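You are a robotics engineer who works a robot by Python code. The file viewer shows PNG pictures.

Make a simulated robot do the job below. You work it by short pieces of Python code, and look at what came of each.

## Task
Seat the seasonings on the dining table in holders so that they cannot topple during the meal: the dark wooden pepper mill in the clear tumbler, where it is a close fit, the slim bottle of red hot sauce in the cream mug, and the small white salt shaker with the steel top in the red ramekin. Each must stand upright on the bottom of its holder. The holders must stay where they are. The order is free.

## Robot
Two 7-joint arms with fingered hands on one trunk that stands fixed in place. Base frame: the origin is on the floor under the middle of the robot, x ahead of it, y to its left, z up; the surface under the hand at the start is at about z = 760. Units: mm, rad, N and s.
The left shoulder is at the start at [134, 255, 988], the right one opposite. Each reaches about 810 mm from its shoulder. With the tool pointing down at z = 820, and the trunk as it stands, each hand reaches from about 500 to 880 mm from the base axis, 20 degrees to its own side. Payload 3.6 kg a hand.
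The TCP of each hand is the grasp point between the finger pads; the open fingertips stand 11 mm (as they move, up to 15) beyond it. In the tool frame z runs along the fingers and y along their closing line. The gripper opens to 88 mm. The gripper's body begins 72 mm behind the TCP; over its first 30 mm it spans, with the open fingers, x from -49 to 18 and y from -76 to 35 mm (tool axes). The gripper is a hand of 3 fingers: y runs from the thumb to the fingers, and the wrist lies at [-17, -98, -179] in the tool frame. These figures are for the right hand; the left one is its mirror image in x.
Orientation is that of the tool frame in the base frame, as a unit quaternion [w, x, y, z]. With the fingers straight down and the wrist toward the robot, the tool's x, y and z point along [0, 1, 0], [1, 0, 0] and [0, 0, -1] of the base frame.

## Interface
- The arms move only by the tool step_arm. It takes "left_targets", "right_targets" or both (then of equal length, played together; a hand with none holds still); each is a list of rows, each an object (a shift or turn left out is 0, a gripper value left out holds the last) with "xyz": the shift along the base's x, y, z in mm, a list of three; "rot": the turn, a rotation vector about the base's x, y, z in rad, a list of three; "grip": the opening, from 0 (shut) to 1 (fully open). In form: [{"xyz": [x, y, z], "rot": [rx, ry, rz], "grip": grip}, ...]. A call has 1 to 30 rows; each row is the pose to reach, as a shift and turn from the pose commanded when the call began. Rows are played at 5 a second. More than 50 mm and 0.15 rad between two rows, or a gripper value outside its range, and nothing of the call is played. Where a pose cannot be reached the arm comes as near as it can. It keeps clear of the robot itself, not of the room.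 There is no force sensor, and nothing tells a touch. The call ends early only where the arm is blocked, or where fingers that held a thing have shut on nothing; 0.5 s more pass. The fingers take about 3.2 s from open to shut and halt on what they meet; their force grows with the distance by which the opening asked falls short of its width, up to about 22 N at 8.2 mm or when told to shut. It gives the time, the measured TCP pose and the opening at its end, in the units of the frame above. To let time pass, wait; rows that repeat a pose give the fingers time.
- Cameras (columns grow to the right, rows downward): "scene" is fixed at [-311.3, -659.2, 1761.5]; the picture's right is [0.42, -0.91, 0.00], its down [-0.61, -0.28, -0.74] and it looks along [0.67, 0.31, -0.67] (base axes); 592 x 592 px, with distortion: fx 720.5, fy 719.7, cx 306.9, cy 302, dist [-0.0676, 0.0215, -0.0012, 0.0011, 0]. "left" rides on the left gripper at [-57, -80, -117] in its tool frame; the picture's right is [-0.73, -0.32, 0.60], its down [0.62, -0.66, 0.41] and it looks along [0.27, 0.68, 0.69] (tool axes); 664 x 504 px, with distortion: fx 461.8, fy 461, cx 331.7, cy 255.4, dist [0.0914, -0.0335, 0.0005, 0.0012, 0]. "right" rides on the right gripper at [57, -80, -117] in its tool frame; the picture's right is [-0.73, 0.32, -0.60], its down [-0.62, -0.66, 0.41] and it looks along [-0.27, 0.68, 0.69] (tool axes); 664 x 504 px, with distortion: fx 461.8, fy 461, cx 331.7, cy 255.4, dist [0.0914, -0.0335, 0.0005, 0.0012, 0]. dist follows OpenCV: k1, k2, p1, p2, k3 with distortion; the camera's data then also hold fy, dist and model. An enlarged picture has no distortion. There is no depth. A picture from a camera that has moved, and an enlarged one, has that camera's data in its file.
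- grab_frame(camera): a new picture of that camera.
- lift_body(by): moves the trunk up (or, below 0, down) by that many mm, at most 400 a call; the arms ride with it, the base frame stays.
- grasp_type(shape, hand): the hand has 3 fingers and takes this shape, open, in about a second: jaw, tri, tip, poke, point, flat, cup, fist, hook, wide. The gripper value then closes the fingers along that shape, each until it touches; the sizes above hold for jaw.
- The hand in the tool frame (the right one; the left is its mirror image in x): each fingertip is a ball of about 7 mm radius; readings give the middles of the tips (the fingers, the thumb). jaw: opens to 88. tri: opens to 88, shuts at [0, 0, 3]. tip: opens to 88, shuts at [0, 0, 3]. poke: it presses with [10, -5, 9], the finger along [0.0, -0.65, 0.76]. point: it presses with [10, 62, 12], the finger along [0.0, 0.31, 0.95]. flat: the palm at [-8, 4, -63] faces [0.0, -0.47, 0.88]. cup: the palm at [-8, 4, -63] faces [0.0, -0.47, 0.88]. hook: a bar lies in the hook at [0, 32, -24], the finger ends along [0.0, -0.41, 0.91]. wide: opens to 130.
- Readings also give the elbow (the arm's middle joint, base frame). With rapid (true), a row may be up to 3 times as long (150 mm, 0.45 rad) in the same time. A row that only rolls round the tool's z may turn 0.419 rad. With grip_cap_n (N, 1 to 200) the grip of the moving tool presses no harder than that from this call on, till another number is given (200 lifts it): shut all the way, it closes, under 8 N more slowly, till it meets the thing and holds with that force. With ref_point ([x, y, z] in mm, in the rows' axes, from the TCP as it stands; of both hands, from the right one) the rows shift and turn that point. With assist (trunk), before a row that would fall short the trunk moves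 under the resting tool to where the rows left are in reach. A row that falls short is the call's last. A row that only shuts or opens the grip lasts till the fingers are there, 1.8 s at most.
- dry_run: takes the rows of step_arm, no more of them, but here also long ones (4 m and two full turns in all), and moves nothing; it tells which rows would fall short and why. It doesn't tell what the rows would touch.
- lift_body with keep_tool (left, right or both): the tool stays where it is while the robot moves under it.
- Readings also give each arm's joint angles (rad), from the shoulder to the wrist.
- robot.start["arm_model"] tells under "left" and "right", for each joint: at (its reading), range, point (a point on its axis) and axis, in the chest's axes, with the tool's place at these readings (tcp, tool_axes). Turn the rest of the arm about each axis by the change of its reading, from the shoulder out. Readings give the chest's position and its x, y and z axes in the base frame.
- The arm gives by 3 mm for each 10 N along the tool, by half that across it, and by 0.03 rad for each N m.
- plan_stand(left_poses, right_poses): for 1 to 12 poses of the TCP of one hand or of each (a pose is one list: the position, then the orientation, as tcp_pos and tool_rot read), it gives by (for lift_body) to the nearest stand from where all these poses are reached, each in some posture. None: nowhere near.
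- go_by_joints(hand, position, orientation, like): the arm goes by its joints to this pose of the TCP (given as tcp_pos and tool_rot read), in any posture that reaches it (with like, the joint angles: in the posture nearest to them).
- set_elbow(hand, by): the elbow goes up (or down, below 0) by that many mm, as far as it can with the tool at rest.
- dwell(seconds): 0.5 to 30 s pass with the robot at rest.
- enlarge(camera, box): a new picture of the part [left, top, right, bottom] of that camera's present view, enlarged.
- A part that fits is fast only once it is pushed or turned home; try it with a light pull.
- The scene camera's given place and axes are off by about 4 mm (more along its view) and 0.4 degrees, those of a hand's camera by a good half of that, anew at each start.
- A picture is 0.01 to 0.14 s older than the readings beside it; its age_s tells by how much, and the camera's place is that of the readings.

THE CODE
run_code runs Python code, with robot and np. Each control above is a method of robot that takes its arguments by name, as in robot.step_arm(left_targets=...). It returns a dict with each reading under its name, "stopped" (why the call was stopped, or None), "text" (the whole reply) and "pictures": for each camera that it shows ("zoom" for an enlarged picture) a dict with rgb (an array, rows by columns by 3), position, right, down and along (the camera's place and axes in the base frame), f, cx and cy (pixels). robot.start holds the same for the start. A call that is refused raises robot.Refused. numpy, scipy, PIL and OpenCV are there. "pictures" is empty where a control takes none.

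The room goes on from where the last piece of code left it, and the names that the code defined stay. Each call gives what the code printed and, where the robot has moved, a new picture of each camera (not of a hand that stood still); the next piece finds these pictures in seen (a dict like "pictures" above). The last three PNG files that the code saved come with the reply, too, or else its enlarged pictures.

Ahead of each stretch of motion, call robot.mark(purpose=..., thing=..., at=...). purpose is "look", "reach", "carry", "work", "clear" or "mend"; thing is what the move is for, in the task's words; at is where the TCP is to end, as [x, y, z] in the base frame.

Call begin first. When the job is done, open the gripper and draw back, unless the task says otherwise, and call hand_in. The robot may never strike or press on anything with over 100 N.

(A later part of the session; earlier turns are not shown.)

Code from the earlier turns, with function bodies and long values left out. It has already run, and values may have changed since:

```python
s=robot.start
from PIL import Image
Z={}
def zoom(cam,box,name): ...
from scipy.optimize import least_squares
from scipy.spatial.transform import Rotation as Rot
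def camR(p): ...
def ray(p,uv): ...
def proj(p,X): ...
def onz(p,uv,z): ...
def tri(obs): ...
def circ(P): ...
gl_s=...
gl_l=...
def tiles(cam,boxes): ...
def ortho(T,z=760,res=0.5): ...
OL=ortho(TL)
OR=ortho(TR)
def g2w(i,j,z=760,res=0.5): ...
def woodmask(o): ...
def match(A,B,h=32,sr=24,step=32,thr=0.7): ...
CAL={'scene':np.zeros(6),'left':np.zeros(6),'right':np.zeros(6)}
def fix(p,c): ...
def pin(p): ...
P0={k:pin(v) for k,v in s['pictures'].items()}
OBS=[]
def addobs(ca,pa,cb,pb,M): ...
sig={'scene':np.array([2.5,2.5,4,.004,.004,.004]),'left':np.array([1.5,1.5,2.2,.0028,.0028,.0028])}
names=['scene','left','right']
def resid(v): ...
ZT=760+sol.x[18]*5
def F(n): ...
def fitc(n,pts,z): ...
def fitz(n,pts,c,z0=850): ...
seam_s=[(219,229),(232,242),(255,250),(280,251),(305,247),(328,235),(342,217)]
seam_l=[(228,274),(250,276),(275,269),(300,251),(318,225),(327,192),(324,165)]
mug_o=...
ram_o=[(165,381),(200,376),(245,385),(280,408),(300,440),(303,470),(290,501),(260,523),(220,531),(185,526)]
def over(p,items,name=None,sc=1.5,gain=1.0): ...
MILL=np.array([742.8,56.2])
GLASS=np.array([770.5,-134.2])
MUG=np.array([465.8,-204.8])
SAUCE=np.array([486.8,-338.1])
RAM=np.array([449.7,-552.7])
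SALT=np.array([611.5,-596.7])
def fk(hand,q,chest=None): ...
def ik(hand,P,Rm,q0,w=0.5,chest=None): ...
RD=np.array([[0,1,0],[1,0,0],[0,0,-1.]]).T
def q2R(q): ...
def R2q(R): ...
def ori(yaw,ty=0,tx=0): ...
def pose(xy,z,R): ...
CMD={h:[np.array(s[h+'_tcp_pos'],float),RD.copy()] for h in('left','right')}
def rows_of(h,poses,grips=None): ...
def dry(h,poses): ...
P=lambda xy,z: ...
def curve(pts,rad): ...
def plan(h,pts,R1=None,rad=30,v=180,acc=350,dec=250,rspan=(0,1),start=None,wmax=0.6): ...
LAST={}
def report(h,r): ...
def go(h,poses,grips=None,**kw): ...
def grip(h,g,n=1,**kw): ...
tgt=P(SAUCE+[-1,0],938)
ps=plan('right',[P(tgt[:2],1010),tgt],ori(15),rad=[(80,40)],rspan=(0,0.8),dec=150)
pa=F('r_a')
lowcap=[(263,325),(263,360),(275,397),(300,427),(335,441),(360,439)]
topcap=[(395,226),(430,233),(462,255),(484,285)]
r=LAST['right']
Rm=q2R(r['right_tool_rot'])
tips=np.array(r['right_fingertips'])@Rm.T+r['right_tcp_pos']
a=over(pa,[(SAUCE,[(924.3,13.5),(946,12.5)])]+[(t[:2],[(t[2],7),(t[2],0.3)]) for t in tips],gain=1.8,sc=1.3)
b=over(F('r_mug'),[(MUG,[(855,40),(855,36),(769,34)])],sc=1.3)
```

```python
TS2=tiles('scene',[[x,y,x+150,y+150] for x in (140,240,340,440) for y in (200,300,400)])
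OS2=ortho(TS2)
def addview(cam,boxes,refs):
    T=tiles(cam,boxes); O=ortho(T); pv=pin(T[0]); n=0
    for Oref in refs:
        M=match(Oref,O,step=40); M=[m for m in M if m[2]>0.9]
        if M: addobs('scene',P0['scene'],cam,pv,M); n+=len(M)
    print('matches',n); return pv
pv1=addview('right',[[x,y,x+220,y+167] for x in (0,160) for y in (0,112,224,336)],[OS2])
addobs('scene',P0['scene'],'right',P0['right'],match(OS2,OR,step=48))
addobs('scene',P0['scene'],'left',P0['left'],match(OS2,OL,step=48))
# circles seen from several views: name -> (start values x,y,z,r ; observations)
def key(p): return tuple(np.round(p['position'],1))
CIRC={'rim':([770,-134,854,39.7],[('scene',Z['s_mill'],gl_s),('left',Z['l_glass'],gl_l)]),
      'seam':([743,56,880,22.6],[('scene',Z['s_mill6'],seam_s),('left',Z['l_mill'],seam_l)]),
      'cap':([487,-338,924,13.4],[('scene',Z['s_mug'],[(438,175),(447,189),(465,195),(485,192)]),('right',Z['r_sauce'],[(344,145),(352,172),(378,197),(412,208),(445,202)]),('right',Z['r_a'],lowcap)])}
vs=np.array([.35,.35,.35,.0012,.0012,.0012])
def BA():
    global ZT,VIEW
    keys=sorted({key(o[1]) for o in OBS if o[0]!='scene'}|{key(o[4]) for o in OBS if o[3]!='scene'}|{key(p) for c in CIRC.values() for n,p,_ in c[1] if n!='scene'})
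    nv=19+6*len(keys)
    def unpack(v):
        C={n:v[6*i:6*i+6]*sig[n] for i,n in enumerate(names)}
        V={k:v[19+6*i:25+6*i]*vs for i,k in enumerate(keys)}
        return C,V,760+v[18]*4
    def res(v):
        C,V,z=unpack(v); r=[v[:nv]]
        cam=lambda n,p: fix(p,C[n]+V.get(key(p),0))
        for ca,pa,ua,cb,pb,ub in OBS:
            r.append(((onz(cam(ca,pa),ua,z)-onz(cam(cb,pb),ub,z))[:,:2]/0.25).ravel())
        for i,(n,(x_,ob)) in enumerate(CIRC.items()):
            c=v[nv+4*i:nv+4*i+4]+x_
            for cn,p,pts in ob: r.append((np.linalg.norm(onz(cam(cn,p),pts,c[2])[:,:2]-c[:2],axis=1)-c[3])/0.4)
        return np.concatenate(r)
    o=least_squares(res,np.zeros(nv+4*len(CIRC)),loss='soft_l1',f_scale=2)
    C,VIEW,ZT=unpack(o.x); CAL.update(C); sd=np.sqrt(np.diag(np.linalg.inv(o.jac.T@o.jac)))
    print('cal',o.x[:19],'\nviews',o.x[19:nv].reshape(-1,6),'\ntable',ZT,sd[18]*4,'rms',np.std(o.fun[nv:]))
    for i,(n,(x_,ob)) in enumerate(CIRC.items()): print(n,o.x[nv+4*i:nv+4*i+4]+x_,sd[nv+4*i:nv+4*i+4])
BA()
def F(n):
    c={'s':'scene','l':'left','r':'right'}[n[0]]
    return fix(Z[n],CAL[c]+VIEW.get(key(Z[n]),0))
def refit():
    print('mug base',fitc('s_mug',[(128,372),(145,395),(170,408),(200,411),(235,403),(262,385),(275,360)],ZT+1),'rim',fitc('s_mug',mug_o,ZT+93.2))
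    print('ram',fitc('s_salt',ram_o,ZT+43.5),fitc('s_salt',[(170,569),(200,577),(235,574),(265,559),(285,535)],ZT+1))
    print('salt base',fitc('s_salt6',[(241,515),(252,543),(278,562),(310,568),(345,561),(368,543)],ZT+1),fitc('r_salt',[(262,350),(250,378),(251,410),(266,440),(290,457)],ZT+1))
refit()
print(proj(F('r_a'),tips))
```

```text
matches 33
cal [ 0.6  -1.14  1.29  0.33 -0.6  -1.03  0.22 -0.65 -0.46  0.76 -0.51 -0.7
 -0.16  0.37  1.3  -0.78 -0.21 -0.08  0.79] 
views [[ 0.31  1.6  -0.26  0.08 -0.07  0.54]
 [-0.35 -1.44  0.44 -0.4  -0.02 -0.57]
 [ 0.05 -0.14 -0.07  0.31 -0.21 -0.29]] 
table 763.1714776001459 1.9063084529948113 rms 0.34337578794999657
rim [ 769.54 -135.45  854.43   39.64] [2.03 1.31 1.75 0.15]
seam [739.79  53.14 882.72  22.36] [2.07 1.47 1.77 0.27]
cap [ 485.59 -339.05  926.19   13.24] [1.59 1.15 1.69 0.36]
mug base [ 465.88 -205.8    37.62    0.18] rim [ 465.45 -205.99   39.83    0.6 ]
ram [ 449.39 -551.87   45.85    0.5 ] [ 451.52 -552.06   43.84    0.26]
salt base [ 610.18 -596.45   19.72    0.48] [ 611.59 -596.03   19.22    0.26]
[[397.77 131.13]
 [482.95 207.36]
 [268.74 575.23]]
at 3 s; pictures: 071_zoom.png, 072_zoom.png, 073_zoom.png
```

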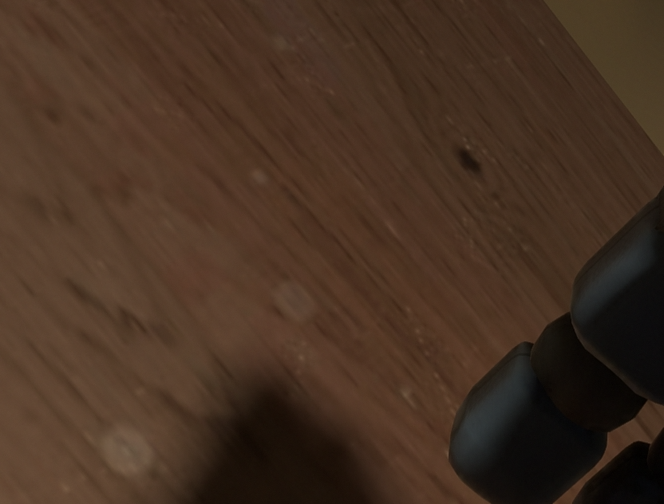

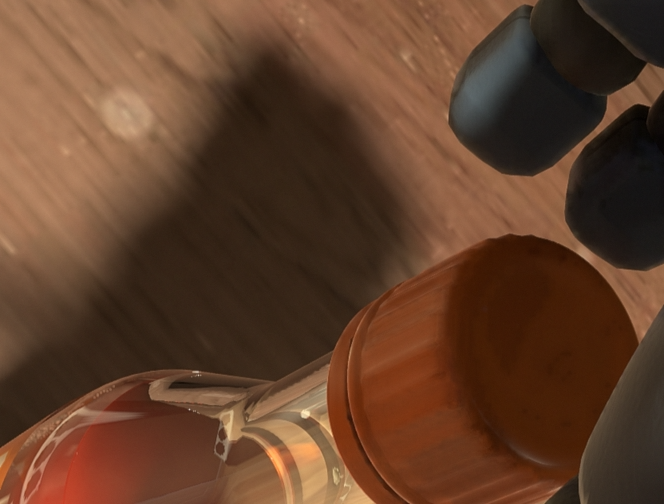

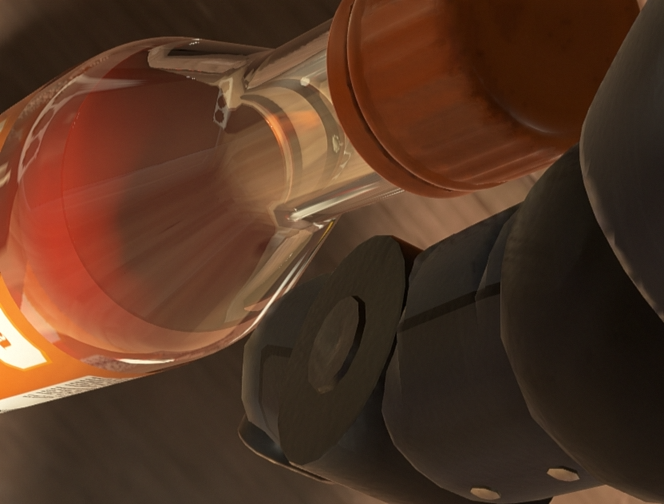

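```python
MUG=np.array([465.7,-205.9]);SAUCE=np.array([485.6,-339.1])
fl=[(1.5,273),(24.6,296),(40,317),(47.7,334.6)]
for z in (765,768,771,774): print(z,np.linalg.norm(onz(F('r_mug'),fl,z)[:,:2]-MUG,axis=1))
print('rim in',np.linalg.norm(onz(F('r_mug'),[(2,36),(67,87),(115,150),(135,205),(118,267),(65,320)],ZT+93.2)[:,:2]-MUG,axis=1))
r=grip('right',0.0)
zoom('right',[80,230,440,504],'r_b');zoom('scene',[270,300,390,420],'s_b');
```

```text
765 [35.64 34.69 34.28 33.85]
768 [34.26 33.51 33.32 33.07]
771 [32.89 32.37 32.4  32.34]
774 [31.55 31.26 31.52 31.66]
rim in [35.23 33.48 33.69 35.42 36.04 36.63]
t 6.1 stopped None | tcp [484.1, -338.3, 940.1] err [-1.7 -0.2  2.1] rot err mrad [-4.39  0.85  3.58] gap 15.9 tips [[10.5, 13.7, 3.3], [-9.8, 14.2, 3.1], [2.4, -19.7, 2.9]]
   q [0.19, 1.791, 0.501, 2.243, 1.655, -1.162, 0.548] elbow [167.9, -555.5, 1068.1] chest [118.2, -0.3, 991.9]
r_b (504, 664, 3) {'position': array([ 391.6, -304.9, 1056.4]), 'right': array([ 0.5 , -0.62,  0.6 ]), 'down': array([-0.48, -0.78, -0.41]), 'along': array([ 0.72, -0.08, -0.69]), 'f': 866.2, 'cx': 462.0, 'cy': 48.0, 'age_s': 0.037}
s_b (592, 592, 3) {'position': array([-311.3, -659.2, 1761.5]), 'right': array([ 0.42, -0.91,  0.  ]), 'down': array([-0.61, -0.28, -0.74]), 'along': array([ 0.67,  0.31, -0.67]), 'f': 3539.9, 'cx': 182.2, 'cy': 9.6, 'age_s': 0.074}
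at 6 s; pictures: scene, right, r_b.png, s_b.png
```

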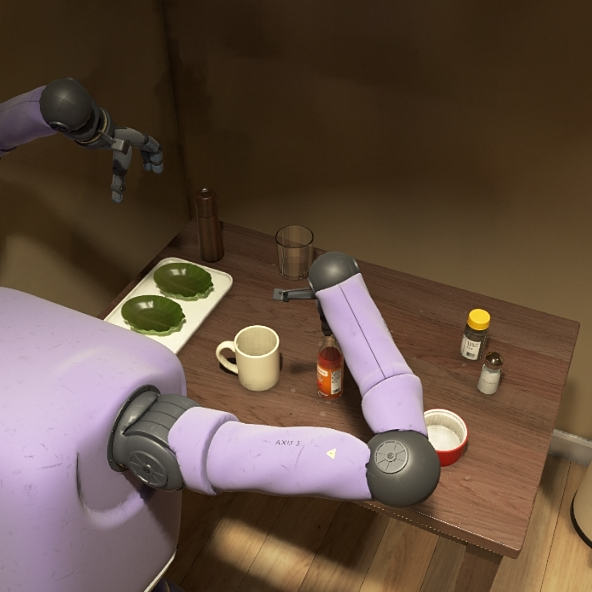

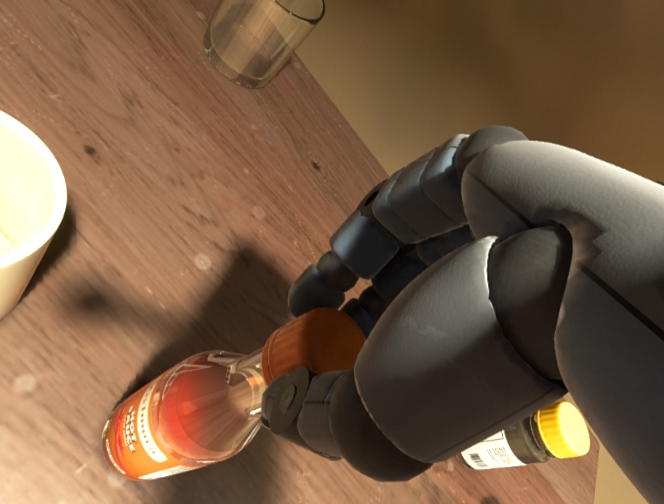

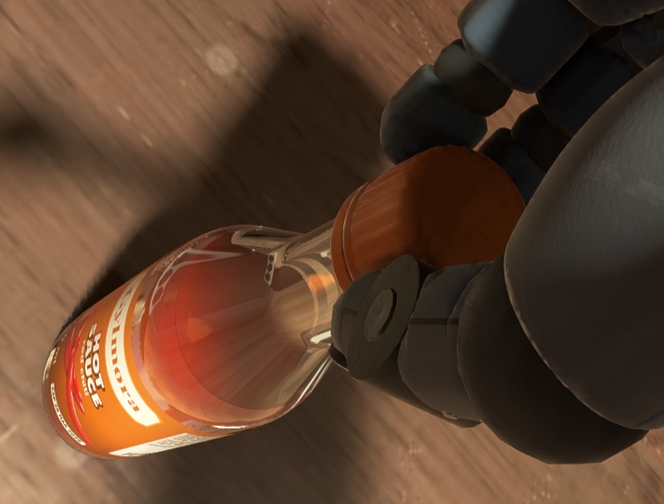

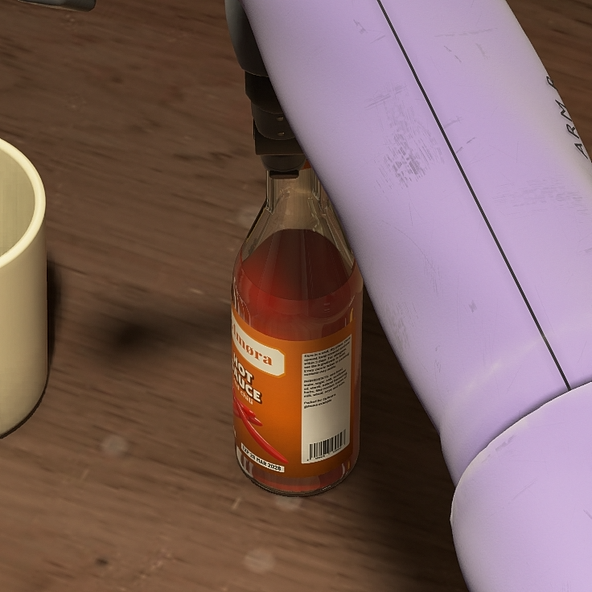

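```python
g0=CMD['right'][0].copy(); Tg=LAST['right']
over_mug=g0[:2]+(MUG-SAUCE)+[1,0]
robot.mark(purpose='carry',thing='slim bottle of red hot sauce',at=[*over_mug.tolist(),float(g0[2]+6)])
ps=plan('right',[P(g0[:2],g0[2]+125),P(over_mug,g0[2]+125),P(over_mug,g0[2]+104)],rad=[(45,45),(35,18)],v=150,acc=200,dec=150)
r=go('right',ps)
zoom('right',[30,230,390,504],'r_c');zoom('scene',[185,245,335,395],'s_c');
```

```text
t 8.9 stopped None | tcp [465.6, -204.4, 1043.6] err [-1.3  0.5  1.6] rot err mrad [-4.39  0.85  3.58] gap 14.7 tips [[9.5, 13.9, 4.2], [-10.2, 13.8, 4.1], [1.1, -20.0, 2.5]]
   q [0.154, 2.323, 0.794, 2.159, 2.028, -1.059, 0.808] elbow [190.2, -469.4, 1211.9] chest [118.7, -0.8, 993.7]
r_c (504, 664, 3) {'position': array([ 372.9, -170.8, 1160.3]), 'right': array([ 0.5 , -0.62,  0.6 ]), 'down': array([-0.48, -0.78, -0.41]), 'along': array([ 0.72, -0.08, -0.69]), 'f': 868.0, 'cx': 552.7, 'cy': 47.6, 'age_s': 0.017}
s_c (592, 592, 3) {'position': array([-311.3, -659.2, 1761.5]), 'right': array([ 0.42, -0.91,  0.  ]), 'down': array([-0.61, -0.28, -0.74]), 'along': array([ 0.67,  0.31, -0.67]), 'f': 2830.7, 'cx': 481.1, 'cy': 224.6, 'age_s': 0.087}
at 9 s; pictures: scene, right, r_c.png, s_c.png
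```

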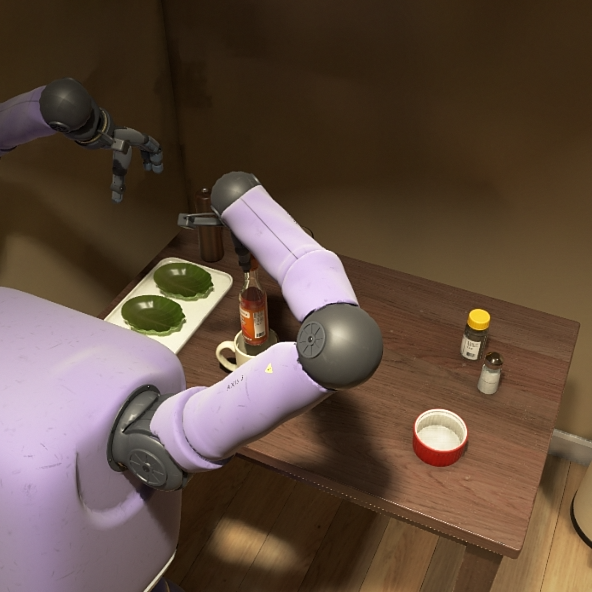

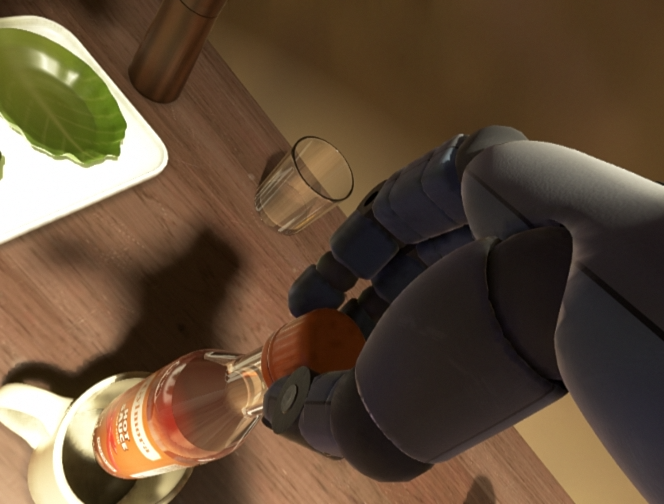

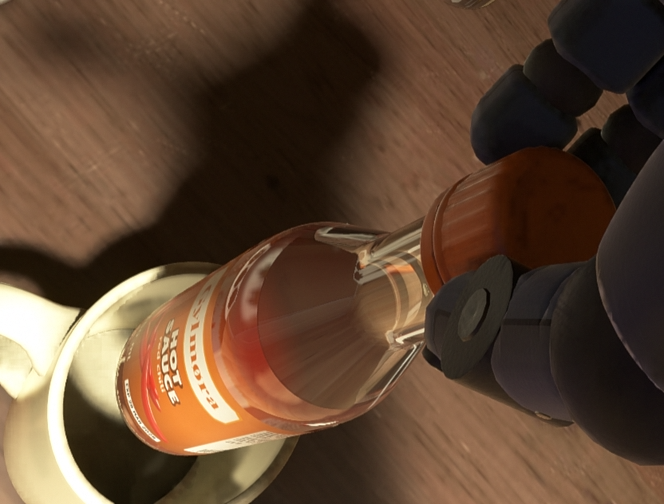

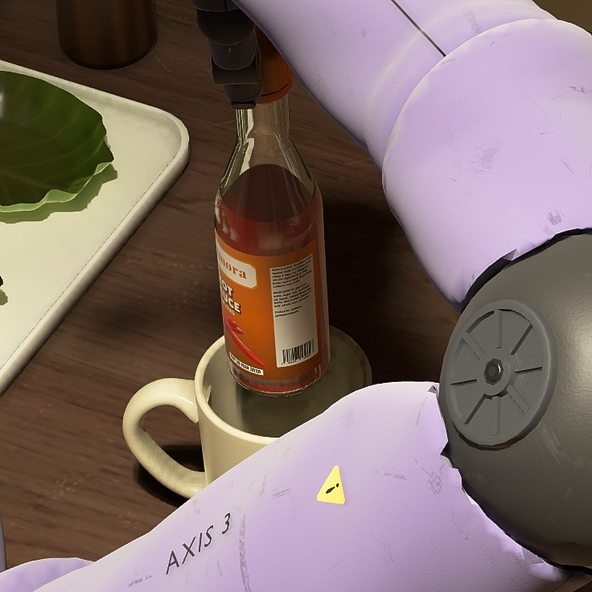

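```python
bs=[(231,370),(243,386),(262,394),(282,395),(305,389),(322,376)]
br=[(116,375),(121,408),(137,436),(160,452),(185,455)]
for z in (864,867,870): print(z,fitc('s_c',bs,z),fitc('r_c',br,z))
mr=[(215,263),(170,263),(120,280),(80,315),(55,360),(47,410),(57,462),(80,497)]
print('mug rim',fitc('r_c',mr,ZT+92))
print('cap',fitc('r_c',[(440,195),(424,218),(420,250),(426,280)],926.2+103))
pv2=addview('right',[[x,y,x+220,y+167] for x in (0,160) for y in (0,112,224)],[OS2])
zoom('right',[235,125,385,240],'r_glass2');zoom('right',[100,0,250,114],'r_mill2');zoom('scene',[390,385,490,485],'s_ram7');
```

```text
864 [ 468.37 -202.92   21.98    0.08] [ 465.63 -203.62   23.33    0.21]
867 [ 465.78 -204.45   21.91    0.08] [ 464.7  -203.29   23.09    0.2 ]
870 [ 463.19 -205.97   21.84    0.08] [ 463.77 -202.96   22.85    0.2 ]
mug rim [ 463.89 -205.43   39.65    0.21]
cap [ 462.55 -205.11   13.17    0.06]
matches 43
r_glass2 (504, 664, 3) {'position': array([ 372.9, -170.8, 1160.3]), 'right': array([ 0.5 , -0.62,  0.6 ]), 'down': array([-0.48, -0.78, -0.41]), 'along': array([ 0.72, -0.08, -0.69]), 'f': 2035.4, 'cx': 427.1, 'cy': 572.0, 'age_s': 0.017}
r_mill2 (504, 664, 3) {'position': array([ 372.9, -170.8, 1160.3]), 'right': array([ 0.5 , -0.62,  0.6 ]), 'down': array([-0.48, -0.78, -0.41]), 'along': array([ 0.72, -0.08, -0.69]), 'f': 2090.3, 'cx': 1024.6, 'cy': 1130.1, 'age_s': 0.017}
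s_ram7 (592, 592, 3) {'position': array([-311.3, -659.2, 1761.5]), 'right': array([ 0.42, -0.91,  0.  ]), 'down': array([-0.61, -0.28, -0.74]), 'along': array([ 0.67,  0.31, -0.67]), 'f': 4198.5, 'cx': -484.2, 'cy': -485.4, 'age_s': 0.087}
at 9 s; pictures: r_glass2.png, r_mill2.png, s_ram7.png
```

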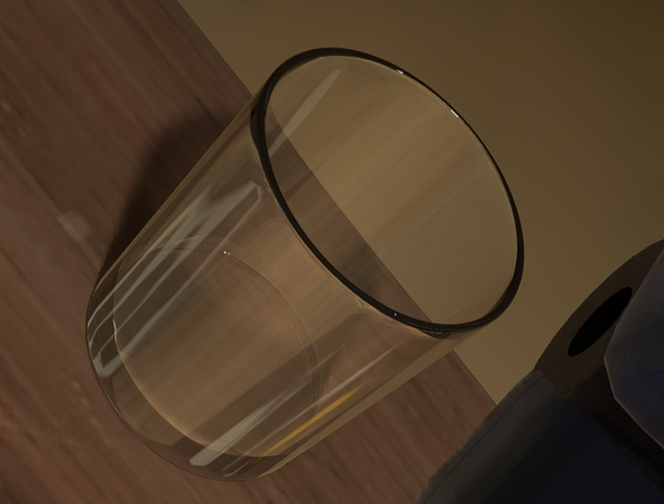

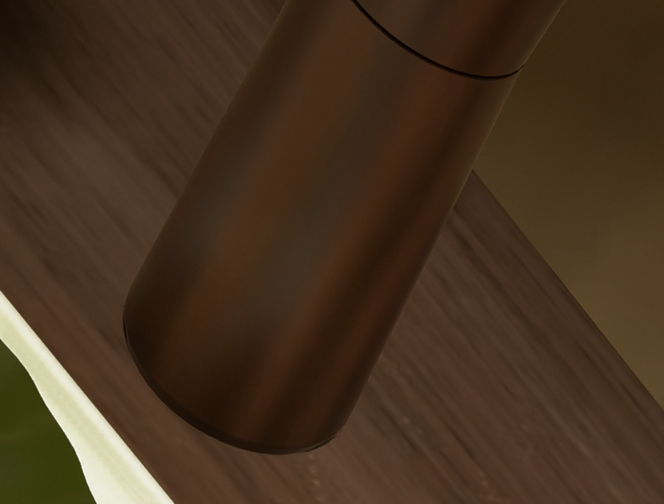

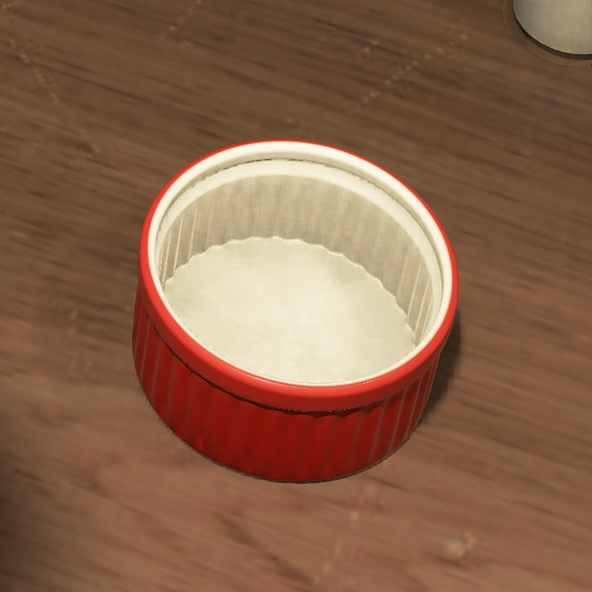

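```python
t=P(over_mug+[0.5,-1],g0[2]+5.5)
ps=plan('right',[t],v=110,acc=200,dec=70)
r=go('right',ps)
zoom('right',[30,230,390,504],'r_d');zoom('scene',[185,245,335,395],'s_d');
```

```text
t 11.4 stopped None | tcp [467.3, -206.3, 946.2] err [-0.1 -0.4  2.7] rot err mrad [-5.61 -0.74  3.58] gap 14.7 tips [[9.5, 13.9, 4.2], [-10.2, 13.8, 4.1], [-0.1, -19.8, 3.2]]
   q [0.068, 2.311, 0.634, 2.386, 1.693, -0.846, 1.068] elbow [209.2, -474.5, 1200.8] chest [118.5, -0.7, 993.8]
r_d (504, 664, 3) {'position': array([ 374.5, -170.8, 1064.7]), 'right': array([ 0.5 , -0.62,  0.6 ]), 'down': array([-0.48, -0.78, -0.41]), 'along': array([ 0.72, -0.08, -0.69]), 'f': 868.0, 'cx': 552.7, 'cy': 47.6, 'age_s': 0.048}
s_d (592, 592, 3) {'position': array([-311.3, -659.2, 1761.5]), 'right': array([ 0.42, -0.91,  0.  ]), 'down': array([-0.61, -0.28, -0.74]), 'along': array([ 0.67,  0.31, -0.67]), 'f': 2830.7, 'cx': 481.1, 'cy': 224.6, 'age_s': 0.085}
at 11 s; pictures: scene, right, r_d.png, s_d.png
```

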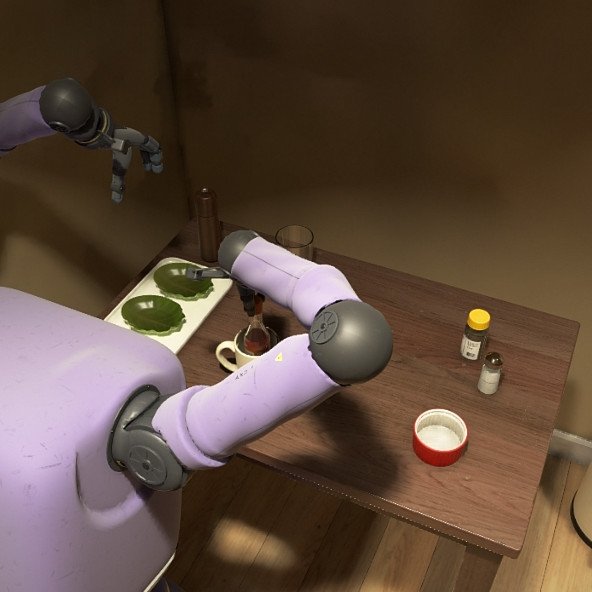

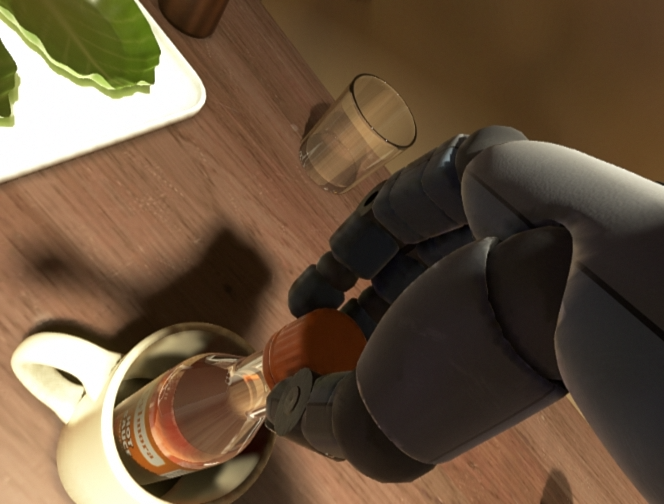

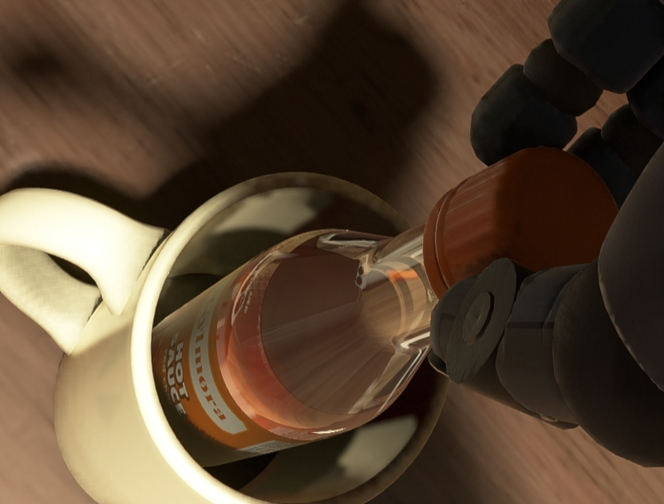

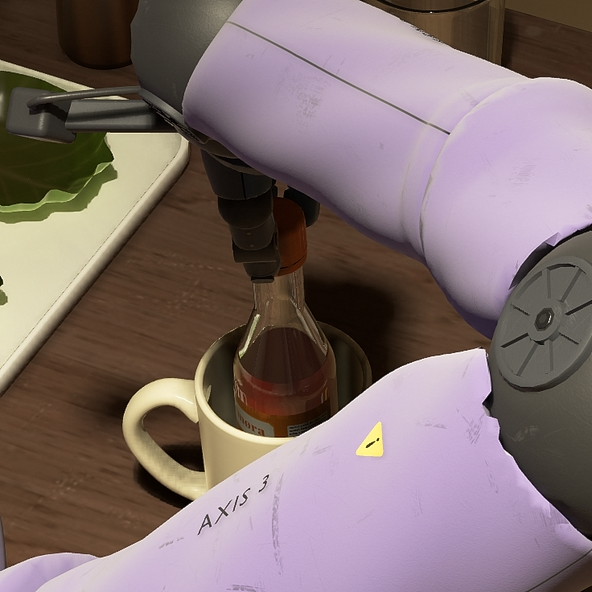

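```python
robot.mark(purpose='clear',thing='slim bottle of red hot sauce',at=CMD['right'][0].tolist())
r=grip('right',0.68)
pv3=addview('right',[[x,y,x+220,y+167] for x in (0,160) for y in (0,112,224)],[OS2])
gl_r=[(250,115),(262,85),(290,58),(330,47),(380,57),(430,85),(475,130),(508,185),(524,245),(517,290),(490,322),(445,337),(395,321),(340,283),(292,228),(262,170)]
CIRC['rim'][1].append(('right',Z['r_glass2'],gl_r))
CIRC['seam'][1].append(('right',Z['r_mill2'],[(357,4),(380,27),(410,48),(445,67),(480,77),(505,76),(521,68)]))
CIRC['mugrim']=([465,-205,855,39.8],[('scene',Z['s_mug'],mug_o),('right',Z['r_c'],mr)])
BA();refit()
print('ram base',fitc('s_ram7',[(134,358),(150,402),(185,441),(235,471),(295,483),(350,475),(395,451),(420,418)],ZT+1))
ram_o7=[(141,240),(160,190),(205,155),(270,140),(340,150),(400,182),(442,228),(458,285)]
for z in (802,805,808): print(z,fitc('s_ram7',ram_o7,z))
zoom('scene',[185,245,335,395],'s_e');
```

```text
t 12.9 stopped None | tcp [466.7, -205.5, 945.4] err [-0.7  0.4  1.9] rot err mrad [-4.39  0.85  3.58] gap 61.1 tips [[9.2, 36.6, 3.1], [-9.3, 36.8, 2.5], [0.0, -38.3, 3.3]]
   q [0.066, 2.313, 0.634, 2.391, 1.689, -0.845, 1.073] elbow [210.7, -472.9, 1198.1] chest [118.5, -0.6, 993.7]
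matches 48
cal [ 1.5  -1.11  0.89  0.41 -0.17 -0.62  0.39 -0.36 -0.72  1.22 -0.34 -0.19
  0.22  0.6   1.47 -1.29 -0.01  0.53  0.64] 
views [[ 0.11  2.2  -1.07  0.3   0.25  0.63]
 [ 1.2  -1.34  0.6   0.13 -0.82 -0.05]
 [ 0.03  0.42  0.87 -0.66 -0.19  0.27]
 [-1.33 -0.69 -0.24 -0.27  0.75 -0.63]
 [ 0.09 -0.08 -0.11  0.46 -0.15 -0.08]] 
table 762.5651982400071 1.7604286811841472 rms 0.44343109544692033
rim [ 769.2  -134.94  854.08   39.84] [1.9  1.29 1.66 0.12]
seam [738.91  53.74 882.63  22.51] [1.91 1.4  1.68 0.23]
cap [ 485.57 -339.44  925.84   13.25] [1.63 1.12 1.65 0.36]
mugrim [ 464.66 -206.41  856.24   39.87] [1.46 1.06 1.68 0.14]
mug base [ 465.47 -206.06   37.67    0.18] rim [ 465.17 -206.18   39.89    0.6 ]
ram [ 449.88 -552.64   45.91    0.5 ] [ 451.96 -552.83   43.91    0.26]
salt base [ 610.93 -596.91   19.74    0.48] [ 612.33 -596.5    19.24    0.26]
ram base [ 450.34 -553.96   42.24    0.15]
802 [ 455.07 -552.71   44.57    0.14]
805 [ 452.69 -553.04   44.43    0.14]
808 [ 450.31 -553.38   44.29    0.14]
s_e (592, 592, 3) {'position': array([-311.3, -659.2, 1761.5]), 'right': array([ 0.42, -0.91,  0.  ]), 'down': array([-0.61, -0.28, -0.74]), 'along': array([ 0.67,  0.31, -0.67]), 'f': 2830.7, 'cx': 481.1, 'cy': 224.6, 'age_s': 0.116}
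at 13 s; pictures: scene, right, s_e.png
```

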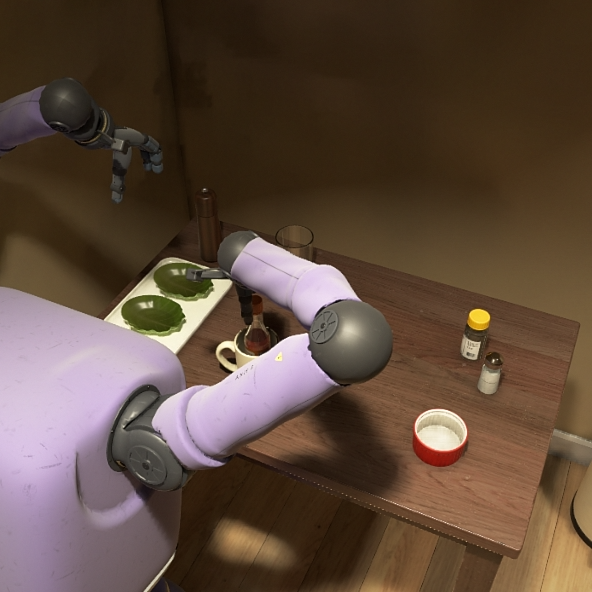

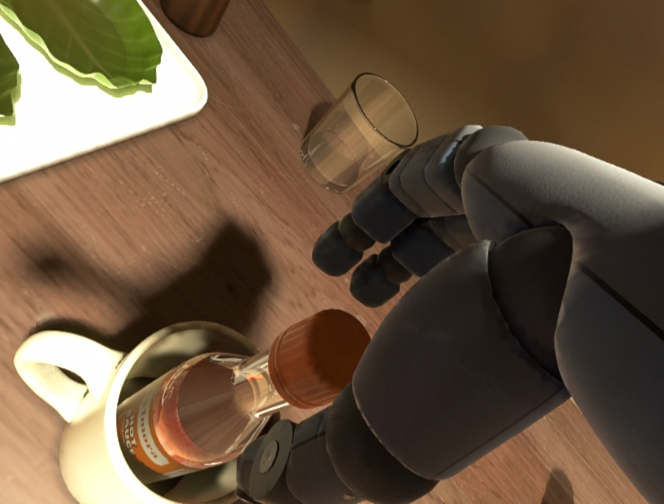

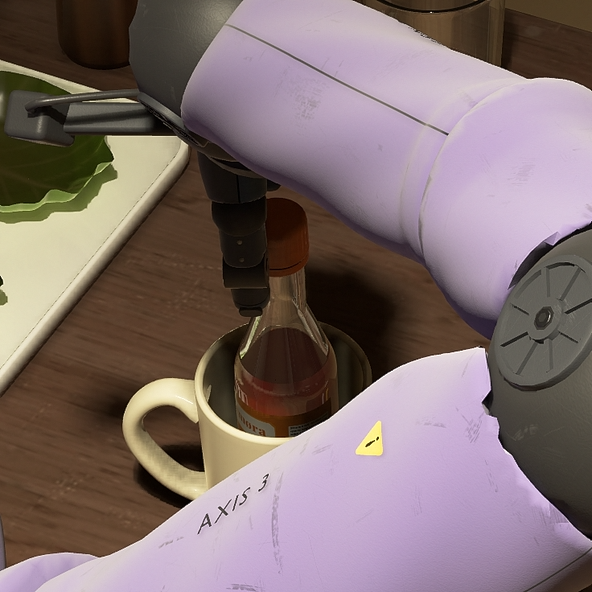

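```python
SALT=np.array([611.6,-596.7]);RAM=np.array([450.3,-553.6])
c=CMD['right'][0]
tgt=P(SALT+[1.8,-0.4],827)
ps=plan('right',[P(c[:2],1015),P(tgt[:2],945),tgt],ori(-25),rad=[(40,70),(110,65)],v=225,acc=300,dec=130,rspan=(0.08,0.8))
print(len(ps)); d=dry('right',ps)
if 'every row is in reach' in d['text']:
    robot.mark(purpose='reach',thing='small white salt shaker',at=tgt.tolist())
    r=go('right',ps)
    zoom('right',[130,200,450,443],'r_e');zoom('scene',[425,300,545,420],'s_f')
```

```text
19
every row is in reach
right fingertips at the last pose, as now bent (base frame): [[650.0, -603.0, 825.0], [642.0, -622.0, 825.0], [578.0, -581.0, 825.0]]
t 17.0 stopped None | tcp [611.2, -597.3, 828.2] err [-2.2 -0.2  1.2] rot err mrad [ 2.76 -0.61 -0.08] gap 61.3 tips [[9.2, 36.6, 3.1], [-9.3, 36.8, 2.5], [0.0, -38.3, 3.3]]
   q [-0.318, 1.962, 0.328, 1.424, 1.571, -0.737, 0.627] elbow [230.9, -538.9, 1074.1] chest [118.6, -0.7, 991.9]
r_e (504, 664, 3) {'position': array([ 563. , -513.7,  946.4]), 'right': array([-0.02, -0.8 ,  0.6 ]), 'down': array([-0.87, -0.28, -0.41]), 'along': array([ 0.5 , -0.53, -0.69]), 'f': 968.1, 'cx': 417.1, 'cy': 116.0, 'age_s': 0.041}
s_f (592, 592, 3) {'position': array([-311.3, -659.2, 1761.5]), 'right': array([ 0.42, -0.91,  0.  ]), 'down': array([-0.61, -0.28, -0.74]), 'along': array([ 0.67,  0.31, -0.67]), 'f': 3502.7, 'cx': -575.0, 'cy': 10.7, 'age_s': 0.078}
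at 17 s; pictures: scene, right, r_e.png, s_f.png
```

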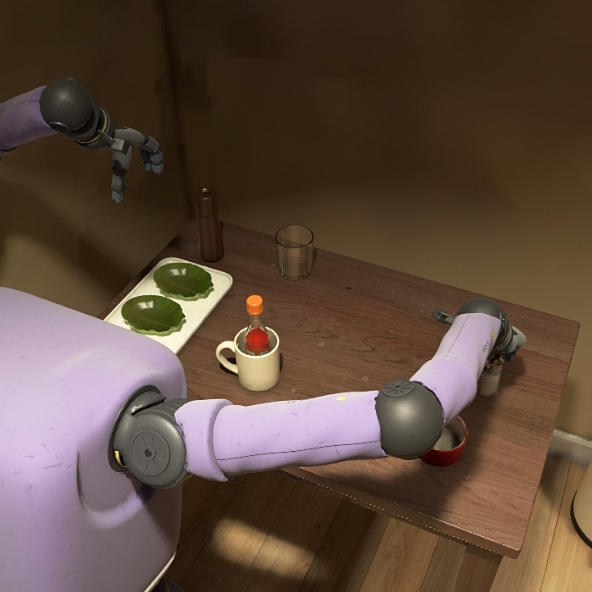

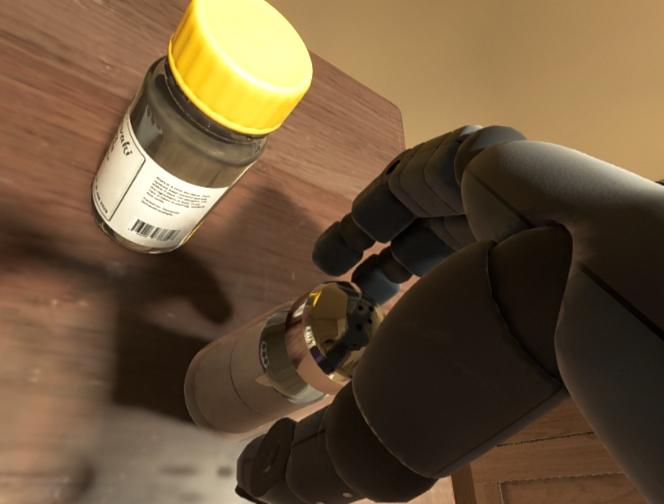

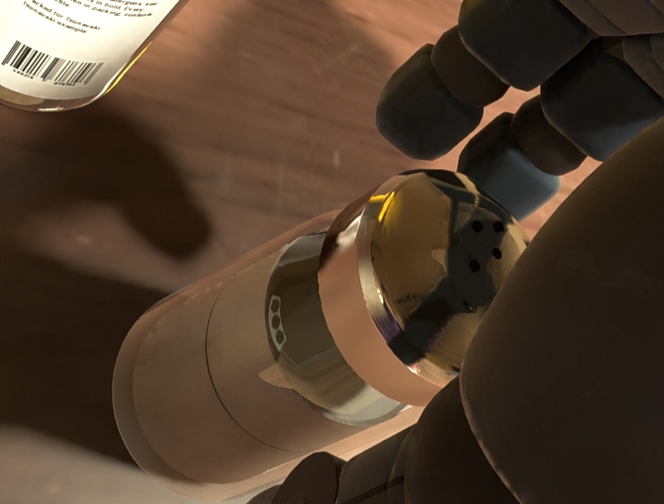

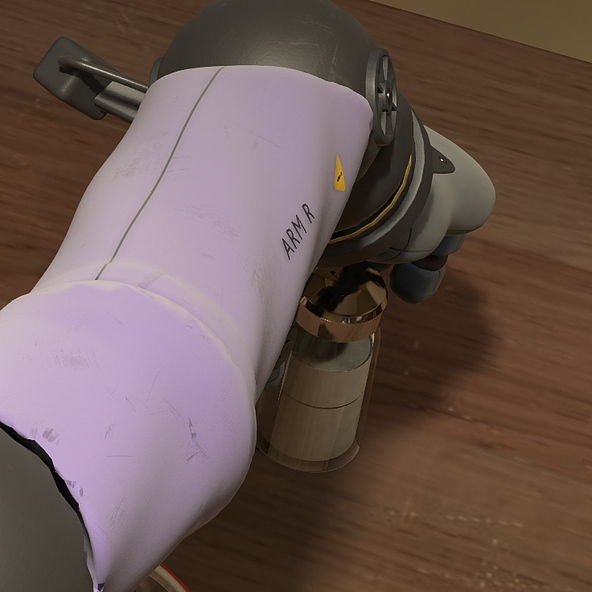

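```python
def intool(h,X):
    r=LAST[h]; return (np.array(X)-r[h+'_tcp_pos'])@q2R(r[h+'_tool_rot'])
b=fitc('r_e',[(135,325),(117,358),(111,395),(121,438),(146,475),(180,496)],ZT+1)
cc=fitc('r_e',[(335,218),(321,250),(318,285),(326,322),(347,360),(377,390),(410,405)],ZT+69.5)
print(b,cc,intool('right',P(b[:2],ZT)),intool('right',P(cc[:2],ZT+69.5)))
print(fitz('s_ram7',[(172,275),(200,254),(235,241),(275,237),(315,246),(350,260),(385,288),(410,322)],RAM,768))
```

```text
[ 614.24 -600.27   20.4     0.05] [ 614.16 -599.69   16.65    0.05] [-1.58  4.05 65.63] [-0.9   3.69 -3.87]
[770.52  38.23   0.26]
at 17 s; pictures: none, as the robot has not moved
```

```python
c,R=CMD['right']; t=c+R@np.array([-1,4.8,0])
r=go('right',[(t,R),(t,R)],[0.6,0.0])
zoom('right',[130,200,450,443],'r_f');zoom('scene',[425,300,545,420],'s_g');
```

```text
t 19.4 stopped None | tcp [616.7, -598.6, 828.4] err [-0.63  1.43  1.4 ] rot err mrad [ 2.76 -0.61 -0.08] gap 21.8 tips [[9.8, 16.5, 3.3], [-10.1, 17.3, 2.8], [-0.2, -24.2, 1.2]]
   q [-0.351, 1.977, 0.346, 1.395, 1.599, -0.724, 0.606] elbow [235.9, -538.6, 1080.4] chest [118.6, -0.8, 991.9]
r_f (504, 664, 3) {'position': array([ 567. , -514.7,  944.4]), 'right': array([-0.02, -0.8 ,  0.6 ]), 'down': array([-0.87, -0.28, -0.41]), 'along': array([ 0.5 , -0.52, -0.69]), 'f': 968.1, 'cx': 417.1, 'cy': 116.0, 'age_s': 0.039}
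s_g (592, 592, 3) {'position': array([-311.3, -659.2, 1761.5]), 'right': array([ 0.42, -0.91,  0.  ]), 'down': array([-0.61, -0.28, -0.74]), 'along': array([ 0.67,  0.31, -0.67]), 'f': 3502.7, 'cx': -575.0, 'cy': 10.7, 'age_s': 0.076}
at 19 s; pictures: scene, right, r_f.png, s_g.png
```

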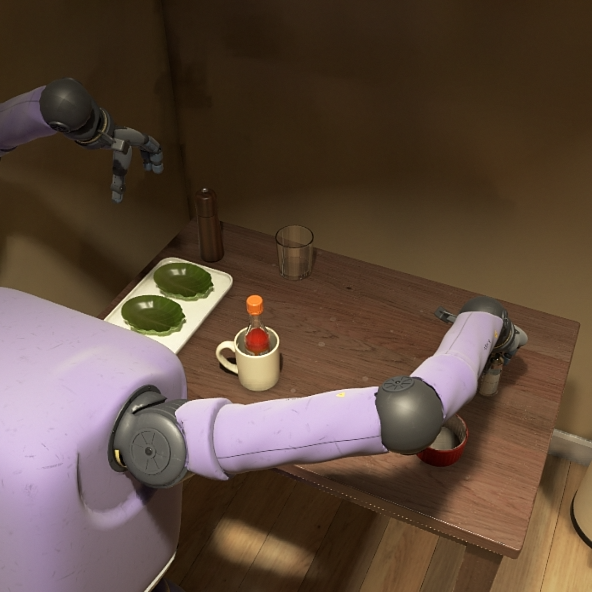

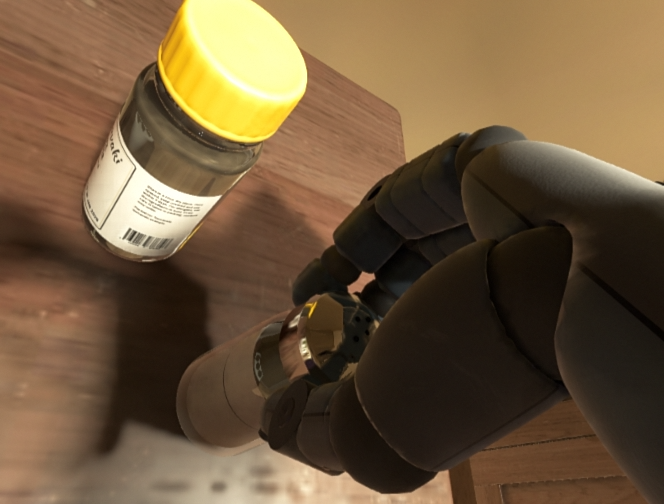

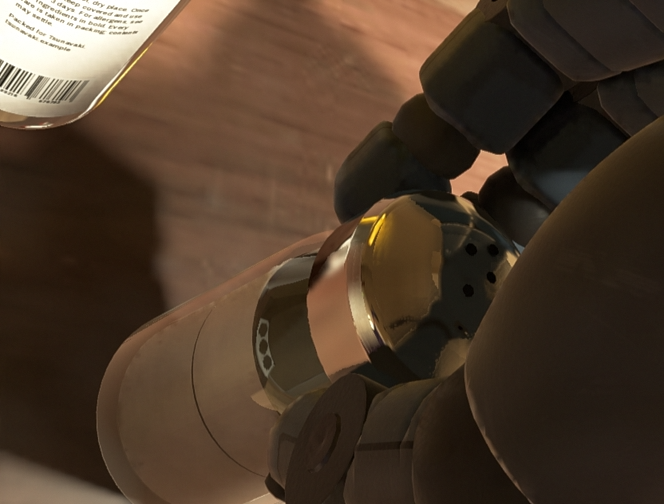

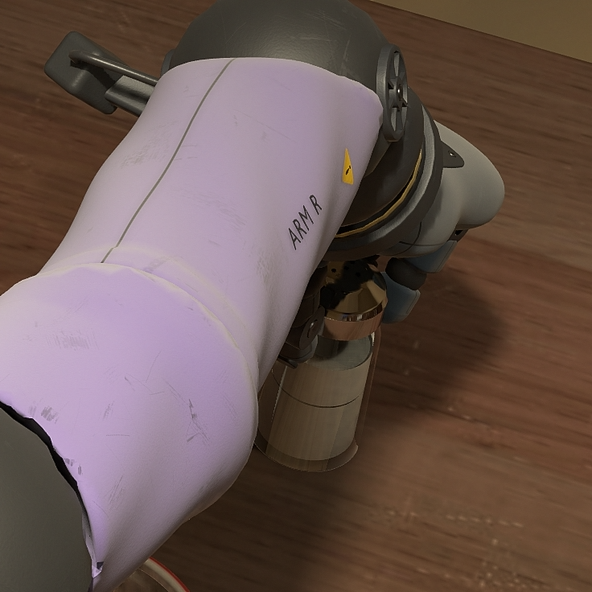

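```python
g1=CMD['right'][0].copy()
xy=g1[:2]+(RAM-SALT); tgt=P(xy,g1[2]+6.3)
ps=plan('right',[P(g1[:2],g1[2]+78),P(xy,g1[2]+78),tgt],rad=[(55,55),(45,32)],v=150,acc=200,dec=70)
d=dry('right',ps)
if 'every row is in reach' in d['text']:
    robot.mark(purpose='carry',thing='small white salt shaker',at=tgt.tolist())
    r=go('right',ps)
    zoom('right',[130,200,450,443],'r_g');zoom('scene',[380,360,500,480],'s_h')
```

```text
every row is in reach
right fingertips at the last pose, as now bent (base frame): [[475.0, -555.0, 832.0], [466.0, -573.0, 832.0], [433.0, -547.0, 833.0]]
t 23.1 stopped None | tcp [454.3, -555.6, 834.2] err [-1.73  1.33  0.9 ] rot err mrad [ 0.61  2.76 -0.08] gap 21.0 tips [[10.5, 15.9, 3.3], [-10.1, 17.3, 2.8], [-0.2, -24.2, 1.2]]
   q [0.136, 1.0, 0.763, 2.087, 0.92, -1.709, 0.414] elbow [129.3, -526.9, 837.1] chest [119.9, -0.9, 992.9]
r_g (504, 664, 3) {'position': array([ 404.6, -471.4,  953.4]), 'right': array([-0.02, -0.8 ,  0.6 ]), 'down': array([-0.87, -0.28, -0.41]), 'along': array([ 0.5 , -0.53, -0.69]), 'f': 968.1, 'cx': 417.1, 'cy': 116.0, 'age_s': 0.044}
s_h (592, 592, 3) {'position': array([-311.3, -659.2, 1761.5]), 'right': array([ 0.42, -0.91,  0.  ]), 'down': array([-0.61, -0.28, -0.74]), 'along': array([ 0.67,  0.31, -0.67]), 'f': 3502.7, 'cx': -355.4, 'cy': -282.8, 'age_s': 0.115}
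at 23 s; pictures: scene, right, r_g.png, s_h.png
```

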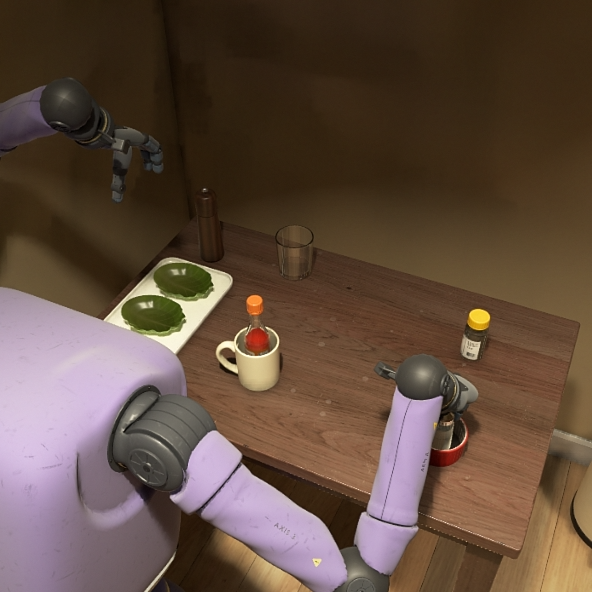

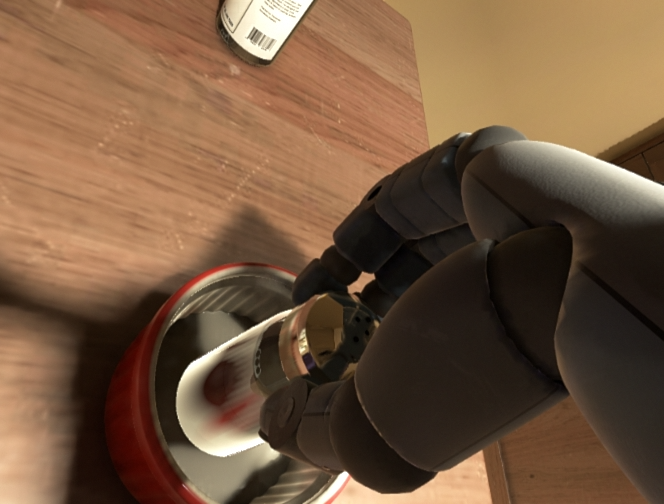

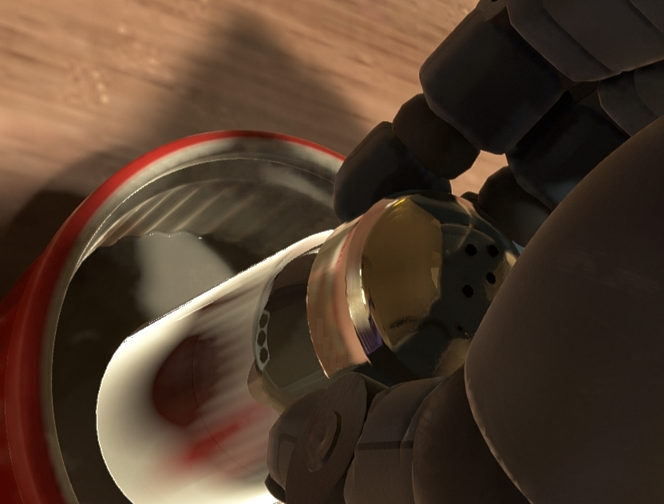

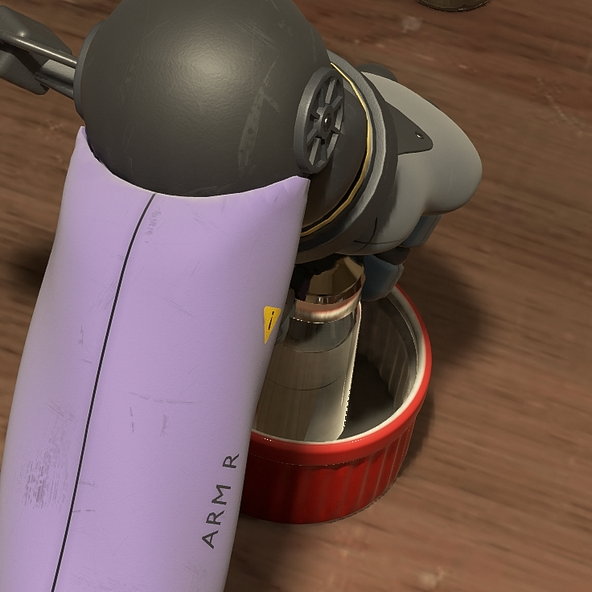

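```python
zoom('right',[120,250,320,402],'r_h')
rimr=[(343,157),(300,138),(245,130),(190,137),(140,160),(95,195)]
c2=fitc('r_g',rimr,807.5);print(c2)
over(F('r_h'),[(c2[:2],[(807.5,44.3),(770.5,38.2),(766,41.5)])],'o1',sc=1.6,gain=2.0);
```

```text
r_h (504, 664, 3) {'position': array([ 404.6, -471.4,  953.4]), 'right': array([-0.02, -0.8 ,  0.6 ]), 'down': array([-0.87, -0.28, -0.41]), 'along': array([ 0.5 , -0.53, -0.69]), 'f': 1543.4, 'cx': 699.7, 'cy': 17.9, 'age_s': 0.044}
[ 452.33 -555.66   43.68    0.12]
at 23 s; pictures: r_h.png, o1.png
```

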